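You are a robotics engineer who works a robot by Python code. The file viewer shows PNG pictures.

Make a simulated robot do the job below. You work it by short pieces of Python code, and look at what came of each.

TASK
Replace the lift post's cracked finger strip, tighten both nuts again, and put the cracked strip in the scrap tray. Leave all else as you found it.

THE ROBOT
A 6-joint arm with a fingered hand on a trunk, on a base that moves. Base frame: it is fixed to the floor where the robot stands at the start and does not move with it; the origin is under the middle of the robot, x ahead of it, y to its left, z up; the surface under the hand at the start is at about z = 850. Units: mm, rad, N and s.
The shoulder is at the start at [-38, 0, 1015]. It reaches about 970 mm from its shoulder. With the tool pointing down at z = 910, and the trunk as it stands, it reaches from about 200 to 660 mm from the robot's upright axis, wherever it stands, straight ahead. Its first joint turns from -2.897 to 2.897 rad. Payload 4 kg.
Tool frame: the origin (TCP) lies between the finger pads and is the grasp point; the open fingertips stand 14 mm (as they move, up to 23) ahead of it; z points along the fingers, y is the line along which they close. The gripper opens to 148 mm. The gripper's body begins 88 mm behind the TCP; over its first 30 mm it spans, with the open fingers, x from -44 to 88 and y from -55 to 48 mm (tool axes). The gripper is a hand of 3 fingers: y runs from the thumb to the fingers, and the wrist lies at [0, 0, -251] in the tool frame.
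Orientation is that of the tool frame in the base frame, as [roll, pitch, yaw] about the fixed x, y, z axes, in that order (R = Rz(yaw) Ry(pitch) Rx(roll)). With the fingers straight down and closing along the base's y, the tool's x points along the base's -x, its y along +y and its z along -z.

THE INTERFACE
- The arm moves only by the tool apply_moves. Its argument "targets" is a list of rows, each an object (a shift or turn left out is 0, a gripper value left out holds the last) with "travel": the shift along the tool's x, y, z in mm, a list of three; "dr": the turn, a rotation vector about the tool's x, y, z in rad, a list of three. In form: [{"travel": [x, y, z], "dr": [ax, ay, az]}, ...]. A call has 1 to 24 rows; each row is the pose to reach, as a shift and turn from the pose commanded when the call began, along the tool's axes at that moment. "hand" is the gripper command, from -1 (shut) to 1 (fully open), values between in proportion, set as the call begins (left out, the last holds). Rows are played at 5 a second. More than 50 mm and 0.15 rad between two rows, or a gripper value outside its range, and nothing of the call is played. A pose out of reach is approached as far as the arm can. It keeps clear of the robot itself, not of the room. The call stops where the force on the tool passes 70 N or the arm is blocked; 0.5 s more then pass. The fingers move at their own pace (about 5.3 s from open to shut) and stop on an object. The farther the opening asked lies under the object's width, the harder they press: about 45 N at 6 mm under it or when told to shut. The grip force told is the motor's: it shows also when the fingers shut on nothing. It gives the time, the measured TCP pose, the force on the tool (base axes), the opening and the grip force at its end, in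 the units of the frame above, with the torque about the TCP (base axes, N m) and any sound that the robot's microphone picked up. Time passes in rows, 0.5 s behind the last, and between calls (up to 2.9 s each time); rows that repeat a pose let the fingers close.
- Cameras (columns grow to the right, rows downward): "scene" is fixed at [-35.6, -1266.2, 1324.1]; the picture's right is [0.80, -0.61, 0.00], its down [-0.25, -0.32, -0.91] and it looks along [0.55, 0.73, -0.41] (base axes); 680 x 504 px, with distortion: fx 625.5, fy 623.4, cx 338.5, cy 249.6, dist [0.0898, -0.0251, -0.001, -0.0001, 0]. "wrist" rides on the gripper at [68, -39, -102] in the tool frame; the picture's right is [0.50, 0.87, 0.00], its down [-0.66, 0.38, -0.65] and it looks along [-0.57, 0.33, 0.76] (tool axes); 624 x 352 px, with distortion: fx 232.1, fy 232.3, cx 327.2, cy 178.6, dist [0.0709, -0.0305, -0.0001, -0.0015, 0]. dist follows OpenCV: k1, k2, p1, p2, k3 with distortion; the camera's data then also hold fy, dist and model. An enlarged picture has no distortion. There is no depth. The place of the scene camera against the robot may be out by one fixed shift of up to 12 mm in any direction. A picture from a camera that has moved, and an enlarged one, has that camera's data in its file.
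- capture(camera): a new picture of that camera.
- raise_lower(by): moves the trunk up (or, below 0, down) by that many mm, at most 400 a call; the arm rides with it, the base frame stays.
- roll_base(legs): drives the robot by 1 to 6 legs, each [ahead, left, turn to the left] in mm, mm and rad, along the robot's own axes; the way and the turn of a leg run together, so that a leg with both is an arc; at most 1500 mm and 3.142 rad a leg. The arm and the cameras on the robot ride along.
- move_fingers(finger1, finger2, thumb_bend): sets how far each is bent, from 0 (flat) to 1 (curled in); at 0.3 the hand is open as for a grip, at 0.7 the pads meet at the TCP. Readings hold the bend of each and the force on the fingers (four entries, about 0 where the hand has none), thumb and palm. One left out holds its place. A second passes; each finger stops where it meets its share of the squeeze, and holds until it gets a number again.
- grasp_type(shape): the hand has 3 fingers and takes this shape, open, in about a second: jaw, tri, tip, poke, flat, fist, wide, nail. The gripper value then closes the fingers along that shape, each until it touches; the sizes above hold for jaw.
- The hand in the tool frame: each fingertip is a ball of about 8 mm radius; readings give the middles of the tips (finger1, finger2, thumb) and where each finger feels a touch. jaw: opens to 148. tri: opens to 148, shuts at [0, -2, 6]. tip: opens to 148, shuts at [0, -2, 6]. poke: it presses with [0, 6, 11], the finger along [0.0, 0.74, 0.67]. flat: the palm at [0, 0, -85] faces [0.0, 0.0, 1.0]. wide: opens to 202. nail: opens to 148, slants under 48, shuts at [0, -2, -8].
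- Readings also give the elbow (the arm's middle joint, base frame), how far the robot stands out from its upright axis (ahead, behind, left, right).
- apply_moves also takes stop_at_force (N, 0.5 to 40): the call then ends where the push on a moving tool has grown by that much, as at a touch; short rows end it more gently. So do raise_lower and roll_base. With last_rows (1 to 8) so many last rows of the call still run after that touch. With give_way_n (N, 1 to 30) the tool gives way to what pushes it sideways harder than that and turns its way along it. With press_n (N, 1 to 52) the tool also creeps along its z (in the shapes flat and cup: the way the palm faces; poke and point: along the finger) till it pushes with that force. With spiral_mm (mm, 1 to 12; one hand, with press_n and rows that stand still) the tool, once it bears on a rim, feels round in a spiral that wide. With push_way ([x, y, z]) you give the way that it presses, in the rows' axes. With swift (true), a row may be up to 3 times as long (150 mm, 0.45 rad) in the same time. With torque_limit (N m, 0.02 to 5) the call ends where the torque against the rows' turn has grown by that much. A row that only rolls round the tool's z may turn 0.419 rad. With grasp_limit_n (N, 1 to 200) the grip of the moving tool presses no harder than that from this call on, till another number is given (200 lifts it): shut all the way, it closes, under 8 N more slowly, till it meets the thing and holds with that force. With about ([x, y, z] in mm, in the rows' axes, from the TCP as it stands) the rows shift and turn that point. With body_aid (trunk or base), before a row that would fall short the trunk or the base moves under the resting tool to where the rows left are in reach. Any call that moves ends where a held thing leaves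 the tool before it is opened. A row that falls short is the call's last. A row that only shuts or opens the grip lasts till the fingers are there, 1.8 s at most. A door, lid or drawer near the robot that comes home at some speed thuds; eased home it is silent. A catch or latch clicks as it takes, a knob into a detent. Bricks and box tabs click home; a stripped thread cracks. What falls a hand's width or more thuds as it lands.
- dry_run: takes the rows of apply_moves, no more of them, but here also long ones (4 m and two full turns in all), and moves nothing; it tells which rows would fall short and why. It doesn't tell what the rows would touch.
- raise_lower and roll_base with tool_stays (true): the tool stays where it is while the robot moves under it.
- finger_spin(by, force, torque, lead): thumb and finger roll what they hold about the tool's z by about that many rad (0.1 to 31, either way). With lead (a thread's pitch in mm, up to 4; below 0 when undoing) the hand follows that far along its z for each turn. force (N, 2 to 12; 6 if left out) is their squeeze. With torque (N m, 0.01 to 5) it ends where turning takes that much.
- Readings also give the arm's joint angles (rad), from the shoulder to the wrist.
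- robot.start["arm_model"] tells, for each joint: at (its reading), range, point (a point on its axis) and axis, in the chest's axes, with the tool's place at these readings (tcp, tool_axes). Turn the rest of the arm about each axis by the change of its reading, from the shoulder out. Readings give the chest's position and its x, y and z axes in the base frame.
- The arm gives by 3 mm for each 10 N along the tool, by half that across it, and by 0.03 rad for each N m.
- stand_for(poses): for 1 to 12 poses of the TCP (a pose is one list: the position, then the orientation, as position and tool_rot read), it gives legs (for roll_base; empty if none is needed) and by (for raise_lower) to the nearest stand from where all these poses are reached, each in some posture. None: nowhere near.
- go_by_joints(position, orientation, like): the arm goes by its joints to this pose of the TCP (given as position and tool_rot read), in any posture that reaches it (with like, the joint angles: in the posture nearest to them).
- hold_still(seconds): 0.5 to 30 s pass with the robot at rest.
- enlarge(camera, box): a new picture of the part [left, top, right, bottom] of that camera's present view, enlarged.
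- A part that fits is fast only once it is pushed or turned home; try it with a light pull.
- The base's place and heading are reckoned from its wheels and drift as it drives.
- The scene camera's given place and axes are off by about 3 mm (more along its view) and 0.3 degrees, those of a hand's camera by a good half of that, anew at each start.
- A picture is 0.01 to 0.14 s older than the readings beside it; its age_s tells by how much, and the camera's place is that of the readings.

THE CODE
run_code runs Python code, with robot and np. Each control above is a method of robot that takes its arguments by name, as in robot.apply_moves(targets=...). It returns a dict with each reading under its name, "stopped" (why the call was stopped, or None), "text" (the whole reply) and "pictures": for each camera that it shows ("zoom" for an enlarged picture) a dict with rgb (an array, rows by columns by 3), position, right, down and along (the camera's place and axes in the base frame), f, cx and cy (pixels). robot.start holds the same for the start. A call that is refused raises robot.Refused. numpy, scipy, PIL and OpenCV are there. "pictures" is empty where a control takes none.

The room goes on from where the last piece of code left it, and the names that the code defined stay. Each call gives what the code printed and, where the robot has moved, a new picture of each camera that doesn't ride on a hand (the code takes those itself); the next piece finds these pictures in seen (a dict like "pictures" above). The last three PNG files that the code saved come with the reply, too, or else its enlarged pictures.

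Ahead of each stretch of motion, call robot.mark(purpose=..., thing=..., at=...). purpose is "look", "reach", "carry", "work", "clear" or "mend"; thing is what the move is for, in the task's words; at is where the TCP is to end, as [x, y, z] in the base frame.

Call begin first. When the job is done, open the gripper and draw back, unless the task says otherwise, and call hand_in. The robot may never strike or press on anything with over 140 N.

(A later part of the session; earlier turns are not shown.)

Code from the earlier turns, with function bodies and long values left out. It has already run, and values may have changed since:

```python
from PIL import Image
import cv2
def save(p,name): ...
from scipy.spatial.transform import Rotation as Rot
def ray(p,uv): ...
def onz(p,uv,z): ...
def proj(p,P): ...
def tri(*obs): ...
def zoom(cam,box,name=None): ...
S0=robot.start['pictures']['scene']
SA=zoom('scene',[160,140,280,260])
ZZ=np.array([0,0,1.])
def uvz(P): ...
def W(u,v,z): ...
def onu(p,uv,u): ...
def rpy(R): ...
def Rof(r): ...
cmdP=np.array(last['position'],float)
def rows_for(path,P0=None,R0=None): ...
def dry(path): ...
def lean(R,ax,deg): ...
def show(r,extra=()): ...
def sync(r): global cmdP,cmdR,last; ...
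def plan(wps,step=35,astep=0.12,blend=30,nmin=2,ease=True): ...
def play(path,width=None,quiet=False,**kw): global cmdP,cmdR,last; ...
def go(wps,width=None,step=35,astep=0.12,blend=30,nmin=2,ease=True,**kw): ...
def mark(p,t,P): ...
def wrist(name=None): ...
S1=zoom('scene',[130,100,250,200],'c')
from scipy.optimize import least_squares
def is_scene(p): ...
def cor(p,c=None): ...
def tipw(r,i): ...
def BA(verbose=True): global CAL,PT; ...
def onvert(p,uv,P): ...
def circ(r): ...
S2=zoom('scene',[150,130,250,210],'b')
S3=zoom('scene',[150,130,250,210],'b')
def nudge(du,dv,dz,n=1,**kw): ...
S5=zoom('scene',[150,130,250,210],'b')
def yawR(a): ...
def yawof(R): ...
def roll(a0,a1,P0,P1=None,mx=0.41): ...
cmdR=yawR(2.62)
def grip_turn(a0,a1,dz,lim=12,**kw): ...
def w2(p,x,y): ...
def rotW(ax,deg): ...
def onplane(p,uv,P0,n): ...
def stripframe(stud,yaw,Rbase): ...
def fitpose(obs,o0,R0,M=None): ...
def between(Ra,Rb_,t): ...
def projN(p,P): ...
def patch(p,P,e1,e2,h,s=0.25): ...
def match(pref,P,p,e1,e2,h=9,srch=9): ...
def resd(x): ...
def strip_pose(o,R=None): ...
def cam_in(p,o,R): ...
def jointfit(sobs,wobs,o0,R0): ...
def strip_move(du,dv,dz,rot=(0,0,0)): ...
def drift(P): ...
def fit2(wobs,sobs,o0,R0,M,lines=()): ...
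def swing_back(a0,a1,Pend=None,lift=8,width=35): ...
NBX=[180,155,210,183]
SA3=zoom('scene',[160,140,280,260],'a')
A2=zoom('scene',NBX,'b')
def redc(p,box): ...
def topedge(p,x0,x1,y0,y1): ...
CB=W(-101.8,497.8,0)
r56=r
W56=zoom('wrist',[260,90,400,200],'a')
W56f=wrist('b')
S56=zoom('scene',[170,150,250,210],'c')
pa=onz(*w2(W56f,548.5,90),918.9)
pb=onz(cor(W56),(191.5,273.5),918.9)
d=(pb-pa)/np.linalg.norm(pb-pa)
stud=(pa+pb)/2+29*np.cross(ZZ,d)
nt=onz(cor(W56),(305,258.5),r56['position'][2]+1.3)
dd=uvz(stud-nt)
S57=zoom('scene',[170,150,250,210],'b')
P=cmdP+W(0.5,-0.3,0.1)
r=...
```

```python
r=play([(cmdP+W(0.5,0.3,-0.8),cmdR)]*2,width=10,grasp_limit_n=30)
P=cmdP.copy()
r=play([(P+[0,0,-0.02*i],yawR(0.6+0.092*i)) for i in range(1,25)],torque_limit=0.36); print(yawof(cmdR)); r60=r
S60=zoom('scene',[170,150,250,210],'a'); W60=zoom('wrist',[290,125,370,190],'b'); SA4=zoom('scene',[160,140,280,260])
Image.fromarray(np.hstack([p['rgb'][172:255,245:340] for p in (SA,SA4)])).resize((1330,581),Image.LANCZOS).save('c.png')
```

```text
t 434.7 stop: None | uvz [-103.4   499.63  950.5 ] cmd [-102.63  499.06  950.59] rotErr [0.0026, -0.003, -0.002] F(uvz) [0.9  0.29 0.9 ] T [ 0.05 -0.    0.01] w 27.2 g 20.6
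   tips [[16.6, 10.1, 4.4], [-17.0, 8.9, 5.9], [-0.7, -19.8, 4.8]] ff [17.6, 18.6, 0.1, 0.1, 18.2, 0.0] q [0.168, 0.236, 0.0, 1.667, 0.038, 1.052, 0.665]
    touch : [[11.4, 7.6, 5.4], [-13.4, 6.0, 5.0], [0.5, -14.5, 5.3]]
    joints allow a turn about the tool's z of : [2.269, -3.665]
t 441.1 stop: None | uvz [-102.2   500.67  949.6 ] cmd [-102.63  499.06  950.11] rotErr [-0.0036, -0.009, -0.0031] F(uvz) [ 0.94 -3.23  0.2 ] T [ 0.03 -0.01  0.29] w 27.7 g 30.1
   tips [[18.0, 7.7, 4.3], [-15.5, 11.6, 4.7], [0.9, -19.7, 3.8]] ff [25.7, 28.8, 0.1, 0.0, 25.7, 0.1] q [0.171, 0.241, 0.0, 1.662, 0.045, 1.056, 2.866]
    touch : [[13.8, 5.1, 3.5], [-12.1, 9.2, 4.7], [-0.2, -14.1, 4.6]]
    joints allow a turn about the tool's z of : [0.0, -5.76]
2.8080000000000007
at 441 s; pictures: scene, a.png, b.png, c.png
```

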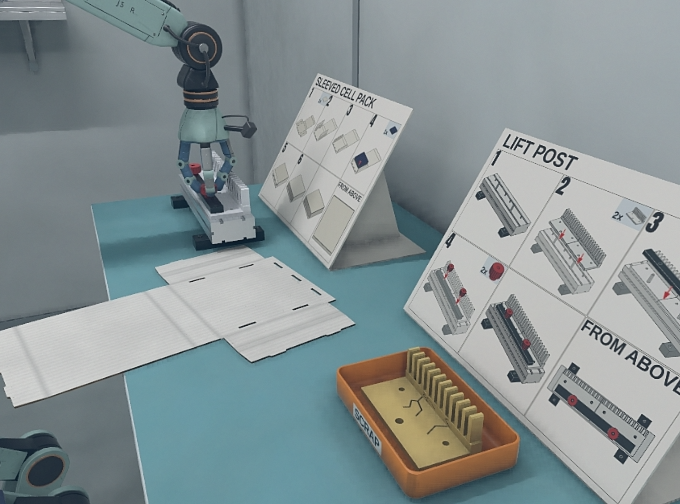

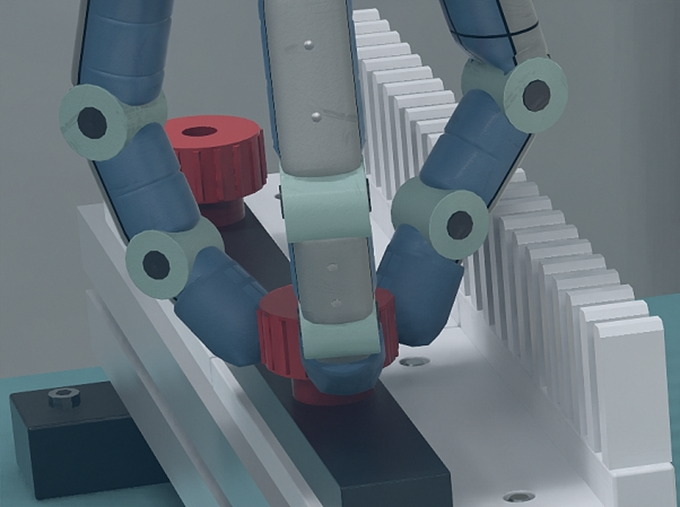

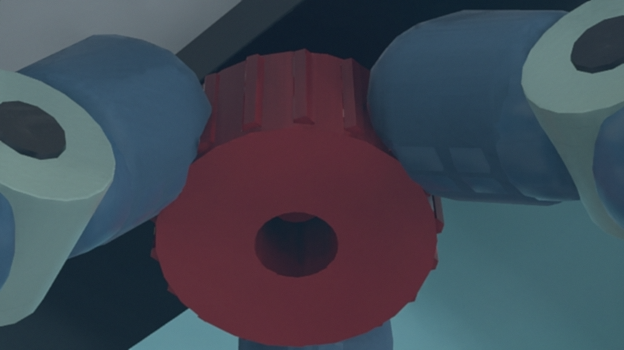

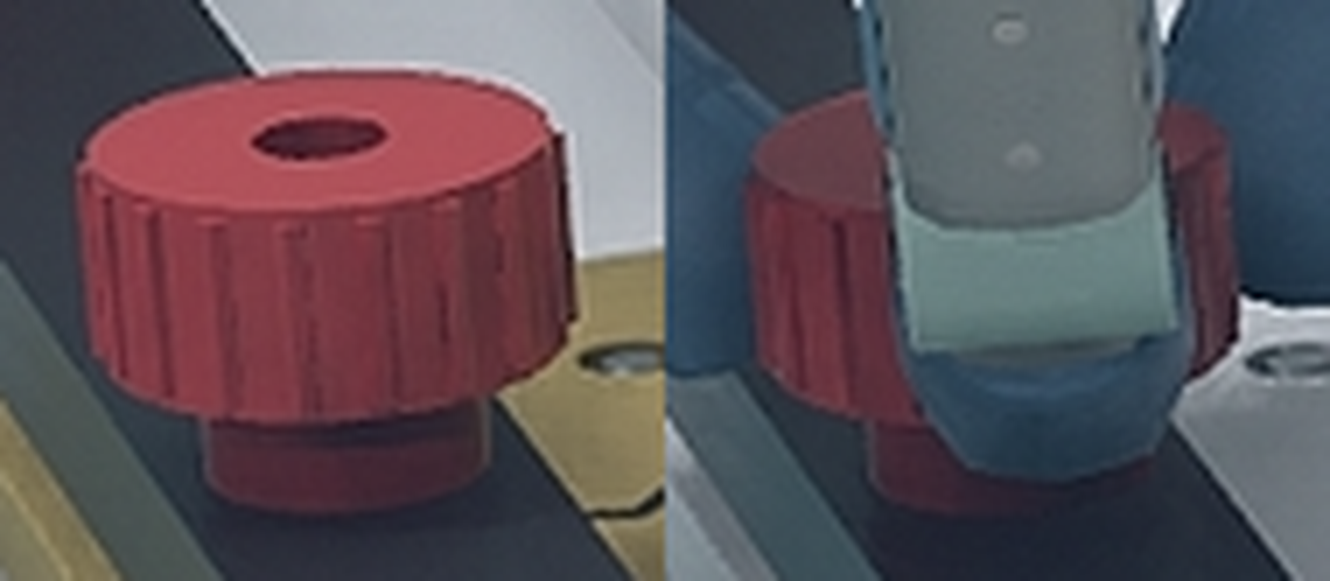

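```python
P=cmdP+W(0,-0.6,0)
r=play([(P,yawR(2.69)),(P,yawR(2.69)),(P,yawR(2.69)),(P,yawR(2.69))]+roll(2.69,1.62,P),width=35)
r=play([(cmdP,cmdR)]*3,width=10,grasp_limit_n=30); print(circ(r))
NBY=[195,175,225,203]; B0=zoom('scene',NBY)
P=cmdP.copy()
r=play([(P+[0,0,-0.012*i],yawR(1.62+0.055*i)) for i in range(1,17)],torque_limit=0.38); print(yawof(cmdR)); r61=r
B1=zoom('scene',NBY); W61=zoom('wrist',[290,125,370,190],'b')
Image.fromarray(np.hstack([B0['rgb'],B1['rgb']])).save('a.png')
```

```text
t 443.6 stop: None | uvz [-102.01  500.62  950.6 ] cmd [-102.63  498.46  950.11] rotErr [0.0056, -0.002, -0.001] F(uvz) [1.38 0.17 1.1 ] T [0.02 0.01 0.  ] w 33.2 g 0.0
   tips [[21.4, 9.3, 5.1], [-17.8, 12.6, 5.6], [-0.4, -21.3, 3.8]] ff [0.2, 0.0, 0.1, 0.0, 0.9, 0.0] q [0.169, 0.236, 0.0, 1.667, 0.04, 1.052, 1.686]
    touch : [None, None, [-0.8, -14.5, 3.1]]
    joints allow a turn about the tool's z of : [1.222, -4.712]
t 445.4 stop: None | uvz [-103.08  499.65  950.  ] cmd [-102.63  498.46  950.11] rotErr [0.0016, -0.004, 0.002] F(uvz) [ 0.1  -0.44 -2.6 ] T [ 0.   -0.03 -0.09] w 30.7 g 29.6
   tips [[17.2, 9.6, 3.8], [-15.3, 11.0, 4.2], [-0.4, -19.1, 3.7]] ff [23.8, 25.2, 0.0, 0.0, 24.1, 0.0] q [0.169, 0.237, 0.0, 1.669, 0.04, 1.051, 1.689]
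    mean force : [0.56, -0.46, 0.32]
    touch : [[13.2, 5.5, 4.4], [-12.0, 9.2, 4.8], [0.3, -15.5, 3.1]]
    joints allow a turn about the tool's z of : [1.222, -4.712]
(array([-103.19,  500.14]), np.float64(19.210131024475444), array([946.12, 945.84, 946.33]))
t 448.9 stop: stopped in row 10: the torque grew by the amount asked; the commanded pose is now the measured one | uvz [-103.01  499.53  949.8 ] cmd [-103.01  499.53  949.8 ] rotErr [0.0, 0.0, 0.0] F(uvz) [-0.46  0.22  0.  ] T [-0.04 -0.01  0.42] w 30.6 g 30.5
   tips [[17.1, 10.5, 3.5], [-14.1, 11.8, 3.9], [-0.4, -19.1, 3.7]] ff [25.9, 29.2, 0.0, 0.1, 28.0, 0.0] q [0.166, 0.236, 0.0, 1.672, 0.035, 1.045, 2.18]
    touch : [[12.9, 7.6, 4.0], [-10.8, 9.8, 3.8], [1.0, -14.9, 3.2]]
    joints allow a turn about the tool's z of : [0.698, -5.061]
    stopped in row 10 : the torque grew by the amount asked; the commanded pose is now the measured one
2.1079567527985814
at 449 s; pictures: scene, b.png, a.png
```

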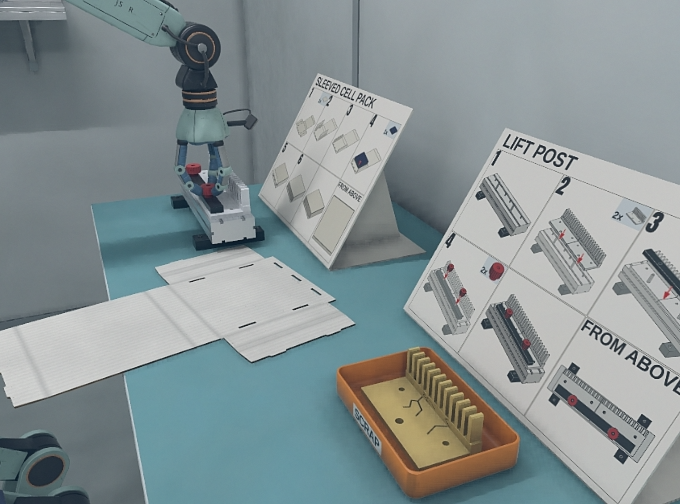

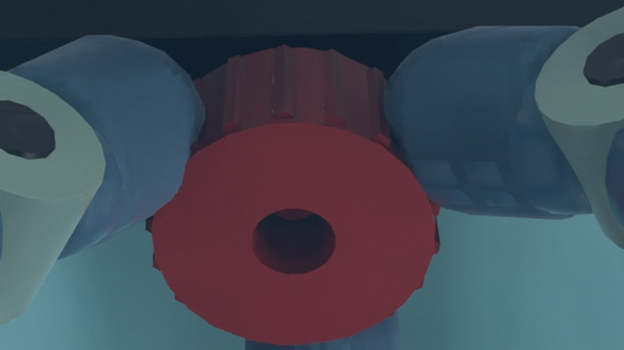

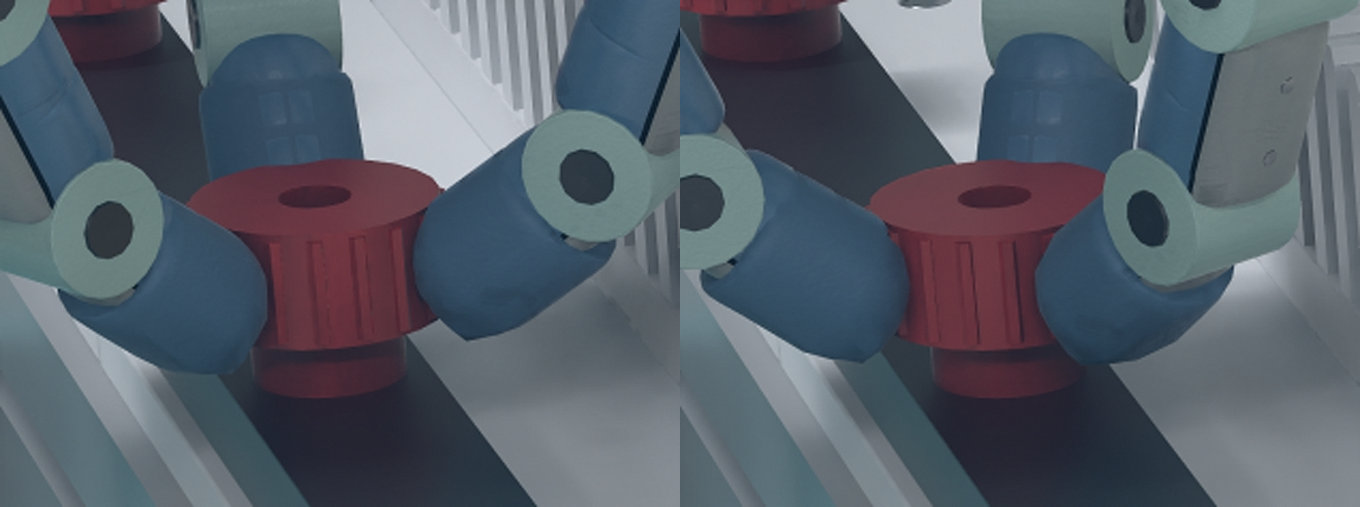

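```python
def holec(p,c,rx,ry):
    x0,y0=int(c[0]-rx*1.35),int(c[1]-ry*1.9); x1,y1=int(c[0]+rx*1.35)+2,int(c[1]+ry*1.9)+2
    a=p['rgb'][y0:y1,x0:x1,0].astype(float); y,x=np.mgrid[y0:y1,x0:x1]
    def model(q):
        dx,dy=x-q[0],y-q[1]+0.075*(x-q[0]); rr=np.sqrt((dx/q[2])**2+(dy/q[3])**2)+1e-9
        g=np.sqrt((dx/q[2]**2)**2+(dy/q[3]**2)**2)/rr+1e-9; m=1/(1+np.exp(np.clip((rr-1)/g/0.4,-30,30)))
        A=np.stack([m,m*dx,m*dx*dx,1-m,(1-m)*dx,(1-m)*dy],-1).reshape(-1,6); return A@np.linalg.lstsq(A,a.ravel(),rcond=None)[0]-a.ravel()
    return least_squares(model,[c[0],c[1],rx,ry]).x
S2n=zoom('scene',[150,130,250,210]); SAn=zoom('scene',[160,140,280,260]); S1n=zoom('scene',[130,100,250,200])
print('near',[holec(p,(390,349.5),14,4.8) for p in (S2,S3,S5,S2n)])
print('near',[holec(p,(290,191.5),9.5,3.2) for p in (SA,SAn)])
print('near',[holec(p,(429.5,430.5),11.5,3.8) for p in (S1,S1n)])
print('far',[holec(p,(228,107),8.5,2.5) for p in (SA,SA3,SAn)])
print('far',[holec(p,(354,329.5),10.5,3) for p in (S1,S1n)])
```

```text
near [array([390.18, 349.09,  14.45,   4.38]), array([390.13, 349.08,  14.49,   4.37]), array([390.13, 349.08,  14.48,   4.38]), array([390.21, 349.99,  14.38,   4.43])]
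near [array([290.21, 191.3 ,   9.37,   2.93]), array([290.23, 191.89,   9.48,   2.94])]
near [array([429.25, 430.32,  11.54,   3.48]), array([429.28, 431.03,  11.53,   3.53])]
far [array([227.04, 107.29,   8.55,   2.33]), array([227.07, 107.44,   8.66,   2.29]), array([227.14, 107.8 ,   8.56,   2.35])]
far [array([353.31, 329.26,  10.31,   2.89]), array([353.42, 329.93,  10.46,   2.82])]
at 449 s; pictures: 367_zoom.png, 368_zoom.png, 369_zoom.png
```

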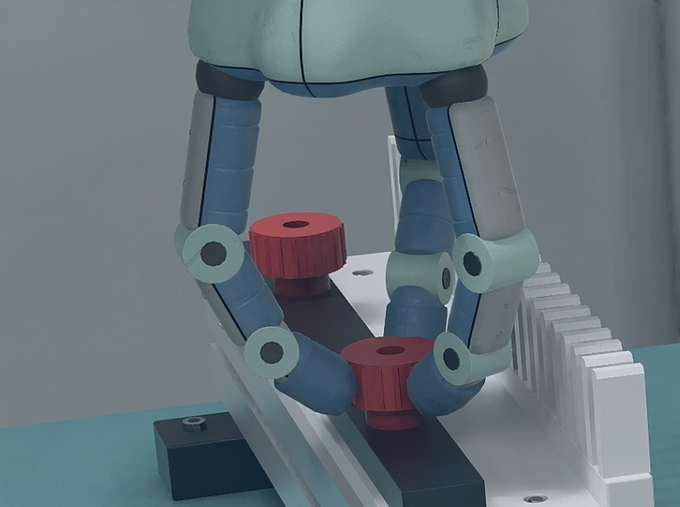

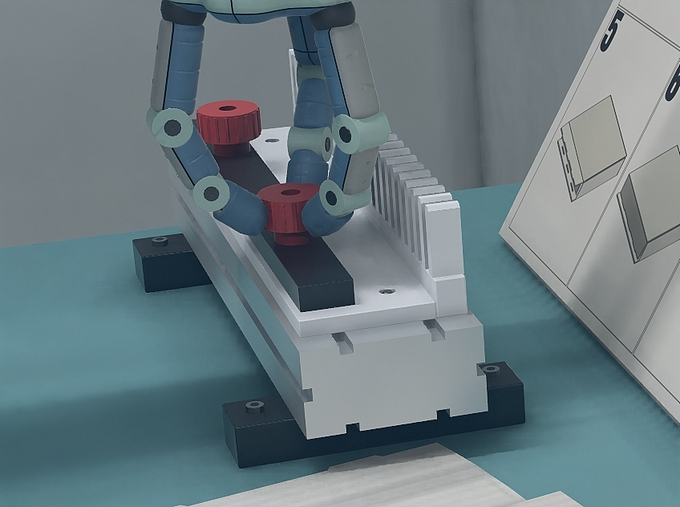

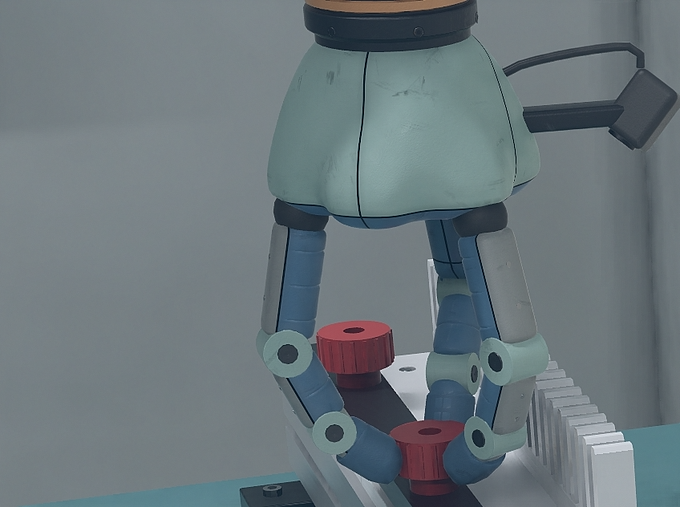

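```python
def shift(p0,p1,b):
    f=lambda p:(lambda g:g-cv2.GaussianBlur(g,(0,0),3))(np.log(10+cv2.cvtColor(p['rgb'],cv2.COLOR_RGB2GRAY).astype(np.float32)))[b[1]:b[3],b[0]:b[2]].copy()
    cc,M=cv2.findTransformECC(f(p0),f(p1),np.eye(2,3,dtype=np.float32),cv2.MOTION_TRANSLATION,(3,100,1e-6),None,3); return np.round(M[:,2],2),round(cc,2)
for n,b in dict(footfar=[128,228,180,295],footnear=[218,392,285,470],end=[300,400,490,445],board=[555,90,680,230],pinfar=[260,132,284,148],barend=[292,278,362,312],barfar=[178,114,196,150]).items():
    try: print(n,shift(SA,SA3,b),shift(SA,SAn,b))
    except Exception as e: print(n,'fail')
A3=zoom('scene',NBX); Image.fromarray(np.hstack([A2['rgb'],A3['rgb']])).save('a.png')
print(holec(A2,(310,193),33,9),holec(A3,(310,193),33,9),shift(A2,A3,[440,300,520,335]),shift(A2,A3,[60,300,140,400]))
```

```text
footfar (array([ 0.02, -0.09], dtype=float32), 0.98) (array([ 0.02, -0.07], dtype=float32), 0.97)
footnear (array([-0.03, -0.07], dtype=float32), 0.99) (array([-0.08, -0.1 ], dtype=float32), 0.93)
end (array([-0.04, -0.06], dtype=float32), 1.0) (array([-0.03, -0.08], dtype=float32), 1.0)
board (array([-0.02, -0.05], dtype=float32), 1.0) (array([-0.04, -0.06], dtype=float32), 1.0)
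pinfar (array([ 0.7 , -0.16], dtype=float32), 0.96) (array([0.8 , 0.07], dtype=float32), 0.97)
barend (array([-1.37, -0.36], dtype=float32), 0.96) (array([-0.68, -0.1 ], dtype=float32), 0.97)
barfar (array([-2.29,  0.04], dtype=float32), 0.94) (array([ 7.62, -0.75], dtype=float32), 0.33)
Traceback (most recent call last):
  File "code80", line 8, in <module>
    print(holec(A2,(310,193),33,9),holec(A3,(310,193),33,9),shift(A2,A3,[440,300,520,335]),shift(A2,A3,[60,300,140,400]))
                                                                                           ~~~~~^^^^^^^^^^^^^^^^^^^^^^^^
  File "code80", line 3, in shift
    cc,M=cv2.findTransformECC(f(p0),f(p1),np.eye(2,3,dtype=np.float32),cv2.MOTION_TRANSLATION,(3,100,1e-6),None,3); return np.round(M[:,2],2),round(cc,2)
         ~~~~~~~~~~~~~~~~~~~~^^^^^^^^^^^^^^^^^^^^^^^^^^^^^^^^^^^^^^^^^^^^^^^^^^^^^^^^^^^^^^^^^^^^^^^^^^^^^^^^^^^^^
cv2.error: OpenCV(4.12.0) /io/opencv/modules/video/src/ecc.cpp:589: error: (-7:Iterations do not converge) The algorithm stopped before its convergence. The correlation is going to be minimized. Images may be uncorrelated or non-overlapped in function 'findTransformECC'
at 449 s; pictures: a.png
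```

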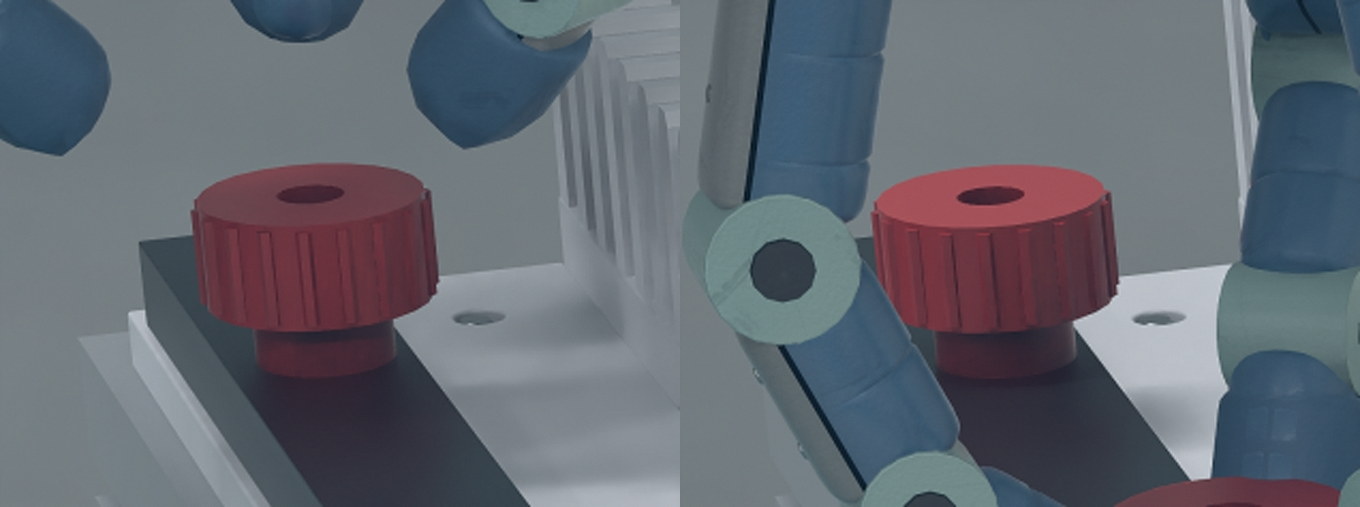

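```python
mark('clear','second nut',cmdP+[0,0,35])
Rr=cmdR@Rot.from_rotvec([0,0,-0.08]).as_matrix()
r=play([(cmdP,Rr)]*5+[(cmdP+[0,0,z],Rr) for z in (3,10,20,30,35)],width=52)
SAn=zoom('scene',[160,140,280,260],'a'); S1n=zoom('scene',[130,100,250,200]); S2n=zoom('scene',[150,130,250,210],'b')
print('near',[holec(p,(390,349.5),14,4.8) for p in (S2,S2n)],[holec(p,(290,191.5),9.5,3.2) for p in (SA,SAn)])
print('far',[holec(p,(228,107),8.5,2.5) for p in (SA,SA3,SAn)],[holec(p,(354,329.5),10.5,3) for p in (S1,S1n)])
for n,b in dict(pinfar=[260,132,284,148],barend=[292,278,362,312],barfar=[178,114,196,150]).items(): print(n,shift(SA,SA3,b),shift(SA,SAn,b))
B2_=zoom('scene',NBY); Image.fromarray(np.hstack([B1['rgb'],B2_['rgb']])).save('c.png')
```

```text
t 451.7 stop: None | uvz [-102.75  498.12  984.1 ] cmd [-103.01  499.53  984.8 ] rotErr [0.0002, -0.003, 0.009] F(uvz) [-0.63  0.37  0.8 ] T [-0.   -0.02  0.05] w 51.4 g 0.0
   tips [[29.0, 17.0, 5.9], [-29.2, 16.6, 6.2], [0.3, -34.1, 6.2]] ff [0.0, 0.0, 0.0, 0.0, 0.1, 0.0] q [0.168, 0.201, 0.0, 1.62, 0.033, 1.131, 2.112]
    joints allow a turn about the tool's z of : [0.873, -5.061]
near [array([390.18, 349.09,  14.45,   4.38]), array([390.12, 349.36,  14.46,   4.36])] [array([290.21, 191.3 ,   9.37,   2.93]), array([290.25, 191.49,   9.45,   2.9 ])]
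far [array([227.04, 107.29,   8.55,   2.33]), array([227.07, 107.44,   8.66,   2.29]), array([227.14, 107.41,   8.65,   2.28])] [array([353.31, 329.26,  10.31,   2.89]), array([353.35, 329.48,  10.36,   2.84])]
pinfar (array([ 0.7 , -0.16], dtype=float32), 0.96) (array([0.68, 0.04], dtype=float32), 0.97)
barend (array([-1.37, -0.36], dtype=float32), 0.96) (array([-0.69, -0.4 ], dtype=float32), 0.96)
Traceback (most recent call last):
  File "code81", line 7, in <module>
    for n,b in dict(pinfar=[260,132,284,148],barend=[292,278,362,312],barfar=[178,114,196,150]).items(): print(n,shift(SA,SA3,b),shift(SA,SAn,b))
                                                                                                                                 ~~~~~^^^^^^^^^^
  File "code80", line 3, in shift
    cc,M=cv2.findTransformECC(f(p0),f(p1),np.eye(2,3,dtype=np.float32),cv2.MOTION_TRANSLATION,(3,100,1e-6),None,3); return np.round(M[:,2],2),round(cc,2)
         ~~~~~~~~~~~~~~~~~~~~^^^^^^^^^^^^^^^^^^^^^^^^^^^^^^^^^^^^^^^^^^^^^^^^^^^^^^^^^^^^^^^^^^^^^^^^^^^^^^^^^^^^^
cv2.error: OpenCV(4.12.0) /io/opencv/modules/video/src/ecc.cpp:589: error: (-7:Iterations do not converge) The algorithm stopped before its convergence. The correlation is going to be minimized. Images may be uncorrelated or non-overlapped in function 'findTransformECC'
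at 452 s; pictures: scene, a.png, b.png
```

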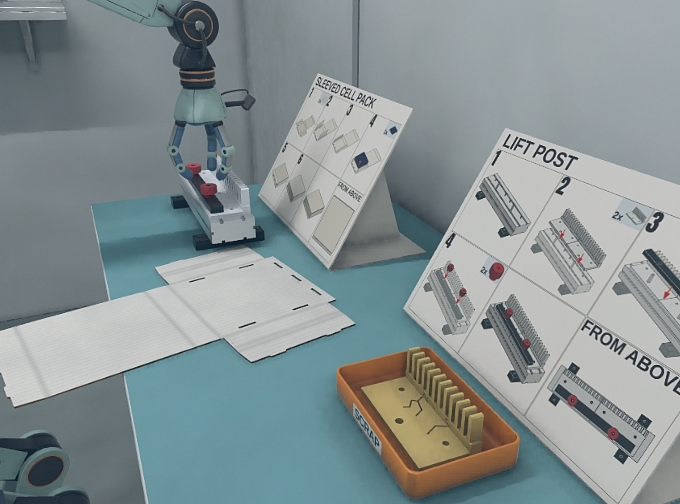

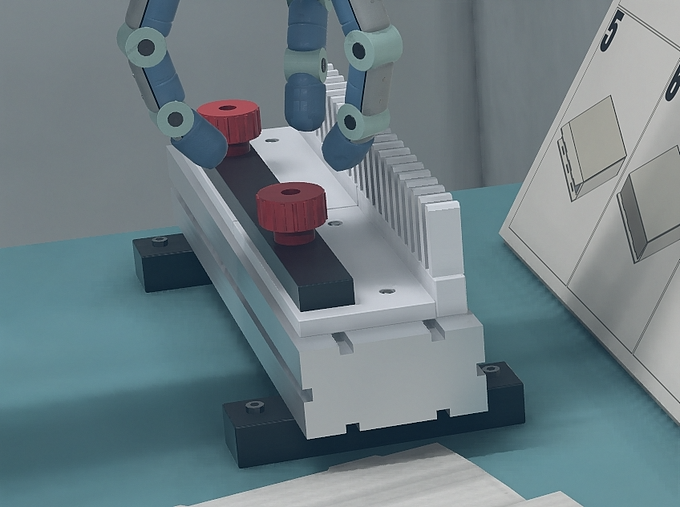

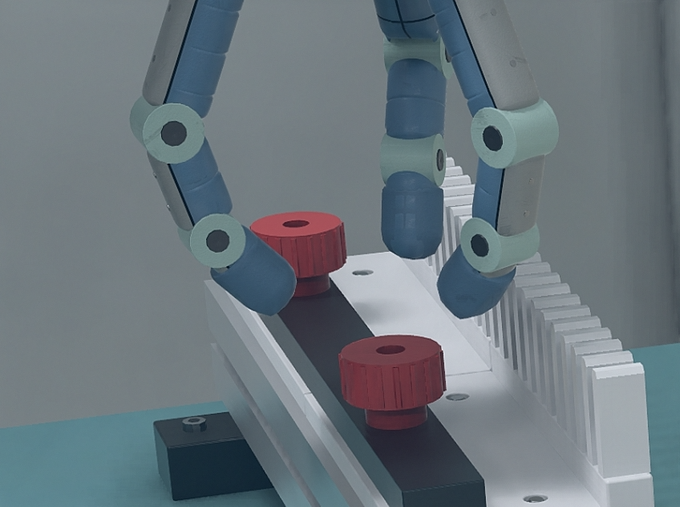

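```python
E=W(-100,370,1085)
mark('clear','lift post',E)
r=go([(cmdP+W(0,-10,55),cmdR),(E,cmdR)],width=148,step=18,blend=[35])
SF=zoom('scene',[160,140,280,260],'a'); TF=zoom('scene',[320,320,540,503],'b')
F=robot.capture(camera='scene')['pictures']['scene']
g0=cv2.cvtColor(S0['rgb'],cv2.COLOR_RGB2GRAY); g1=cv2.cvtColor(F['rgb'],cv2.COLOR_RGB2GRAY)
Image.fromarray(np.dstack([g0,g1,g1])).resize((1360,1008),Image.LANCZOS).save('c.png')
```

```text
t 454.7 stop: None | uvz [ -97.05  369.81 1082.8 ] cmd [-100.  370. 1085.] rotErr [0.0002, -0.003, 0.009] F(uvz) [-0.19  1.29  0.6 ] T [ 0.01  0.01 -0.04] w 147.6 g 0.2
   tips [[70.7, 40.8, 5.4], [-69.5, 40.9, 6.0], [-0.6, -82.4, 6.3]] ff [0.0, 0.0, 0.1, 0.0, 0.1, 0.0] q [0.127, -0.197, 0.0, 1.848, 0.023, 1.299, 2.159]
    joints allow a turn about the tool's z of : [0.698, -5.061]
at 455 s; pictures: scene, a.png, b.png, c.png
```

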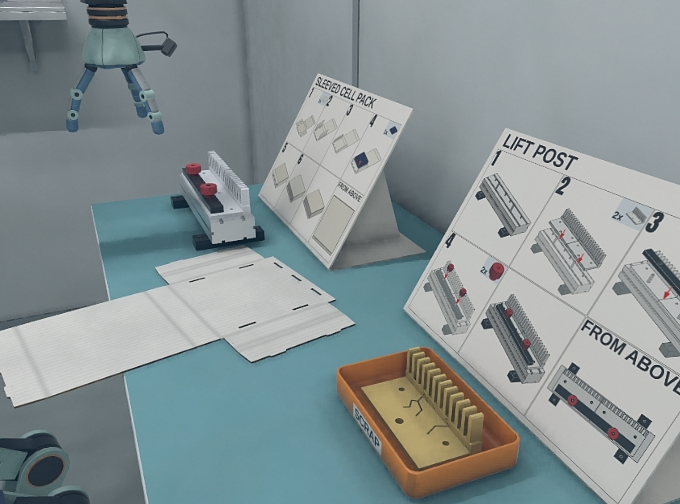

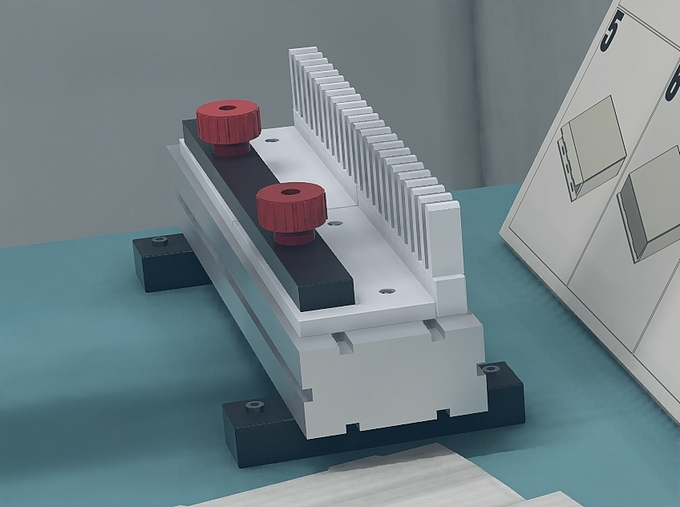

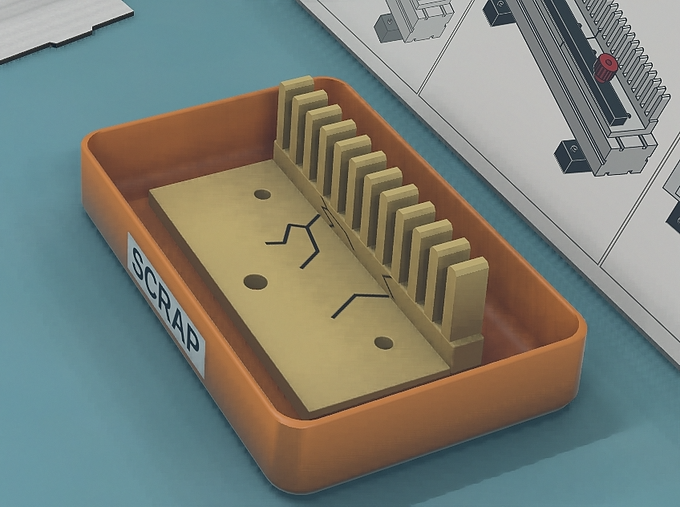

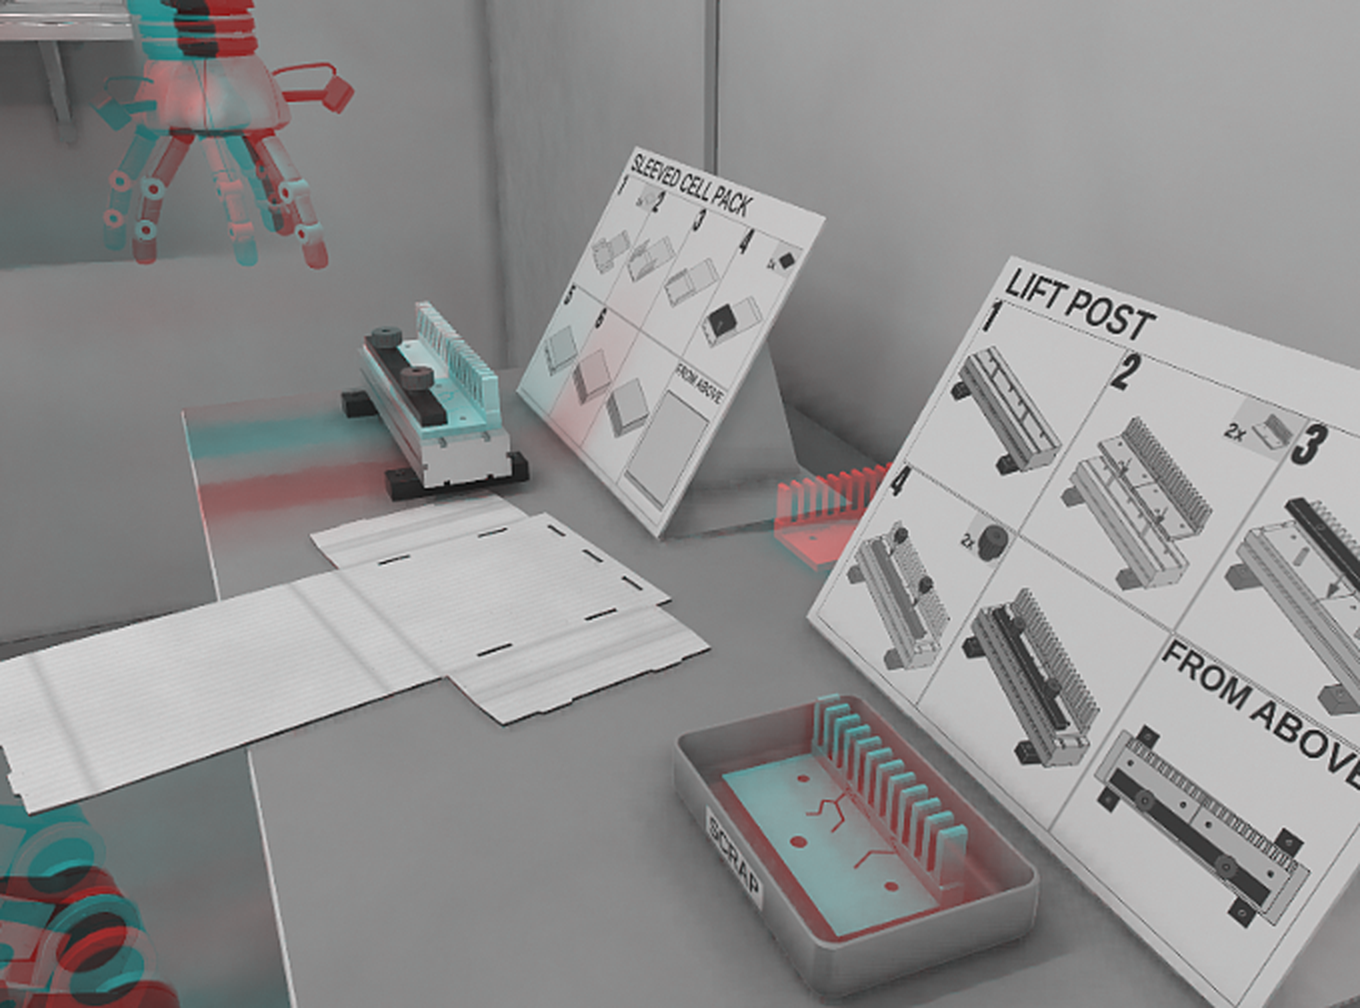

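Request:
hand_in()

```text
Handed in.
```

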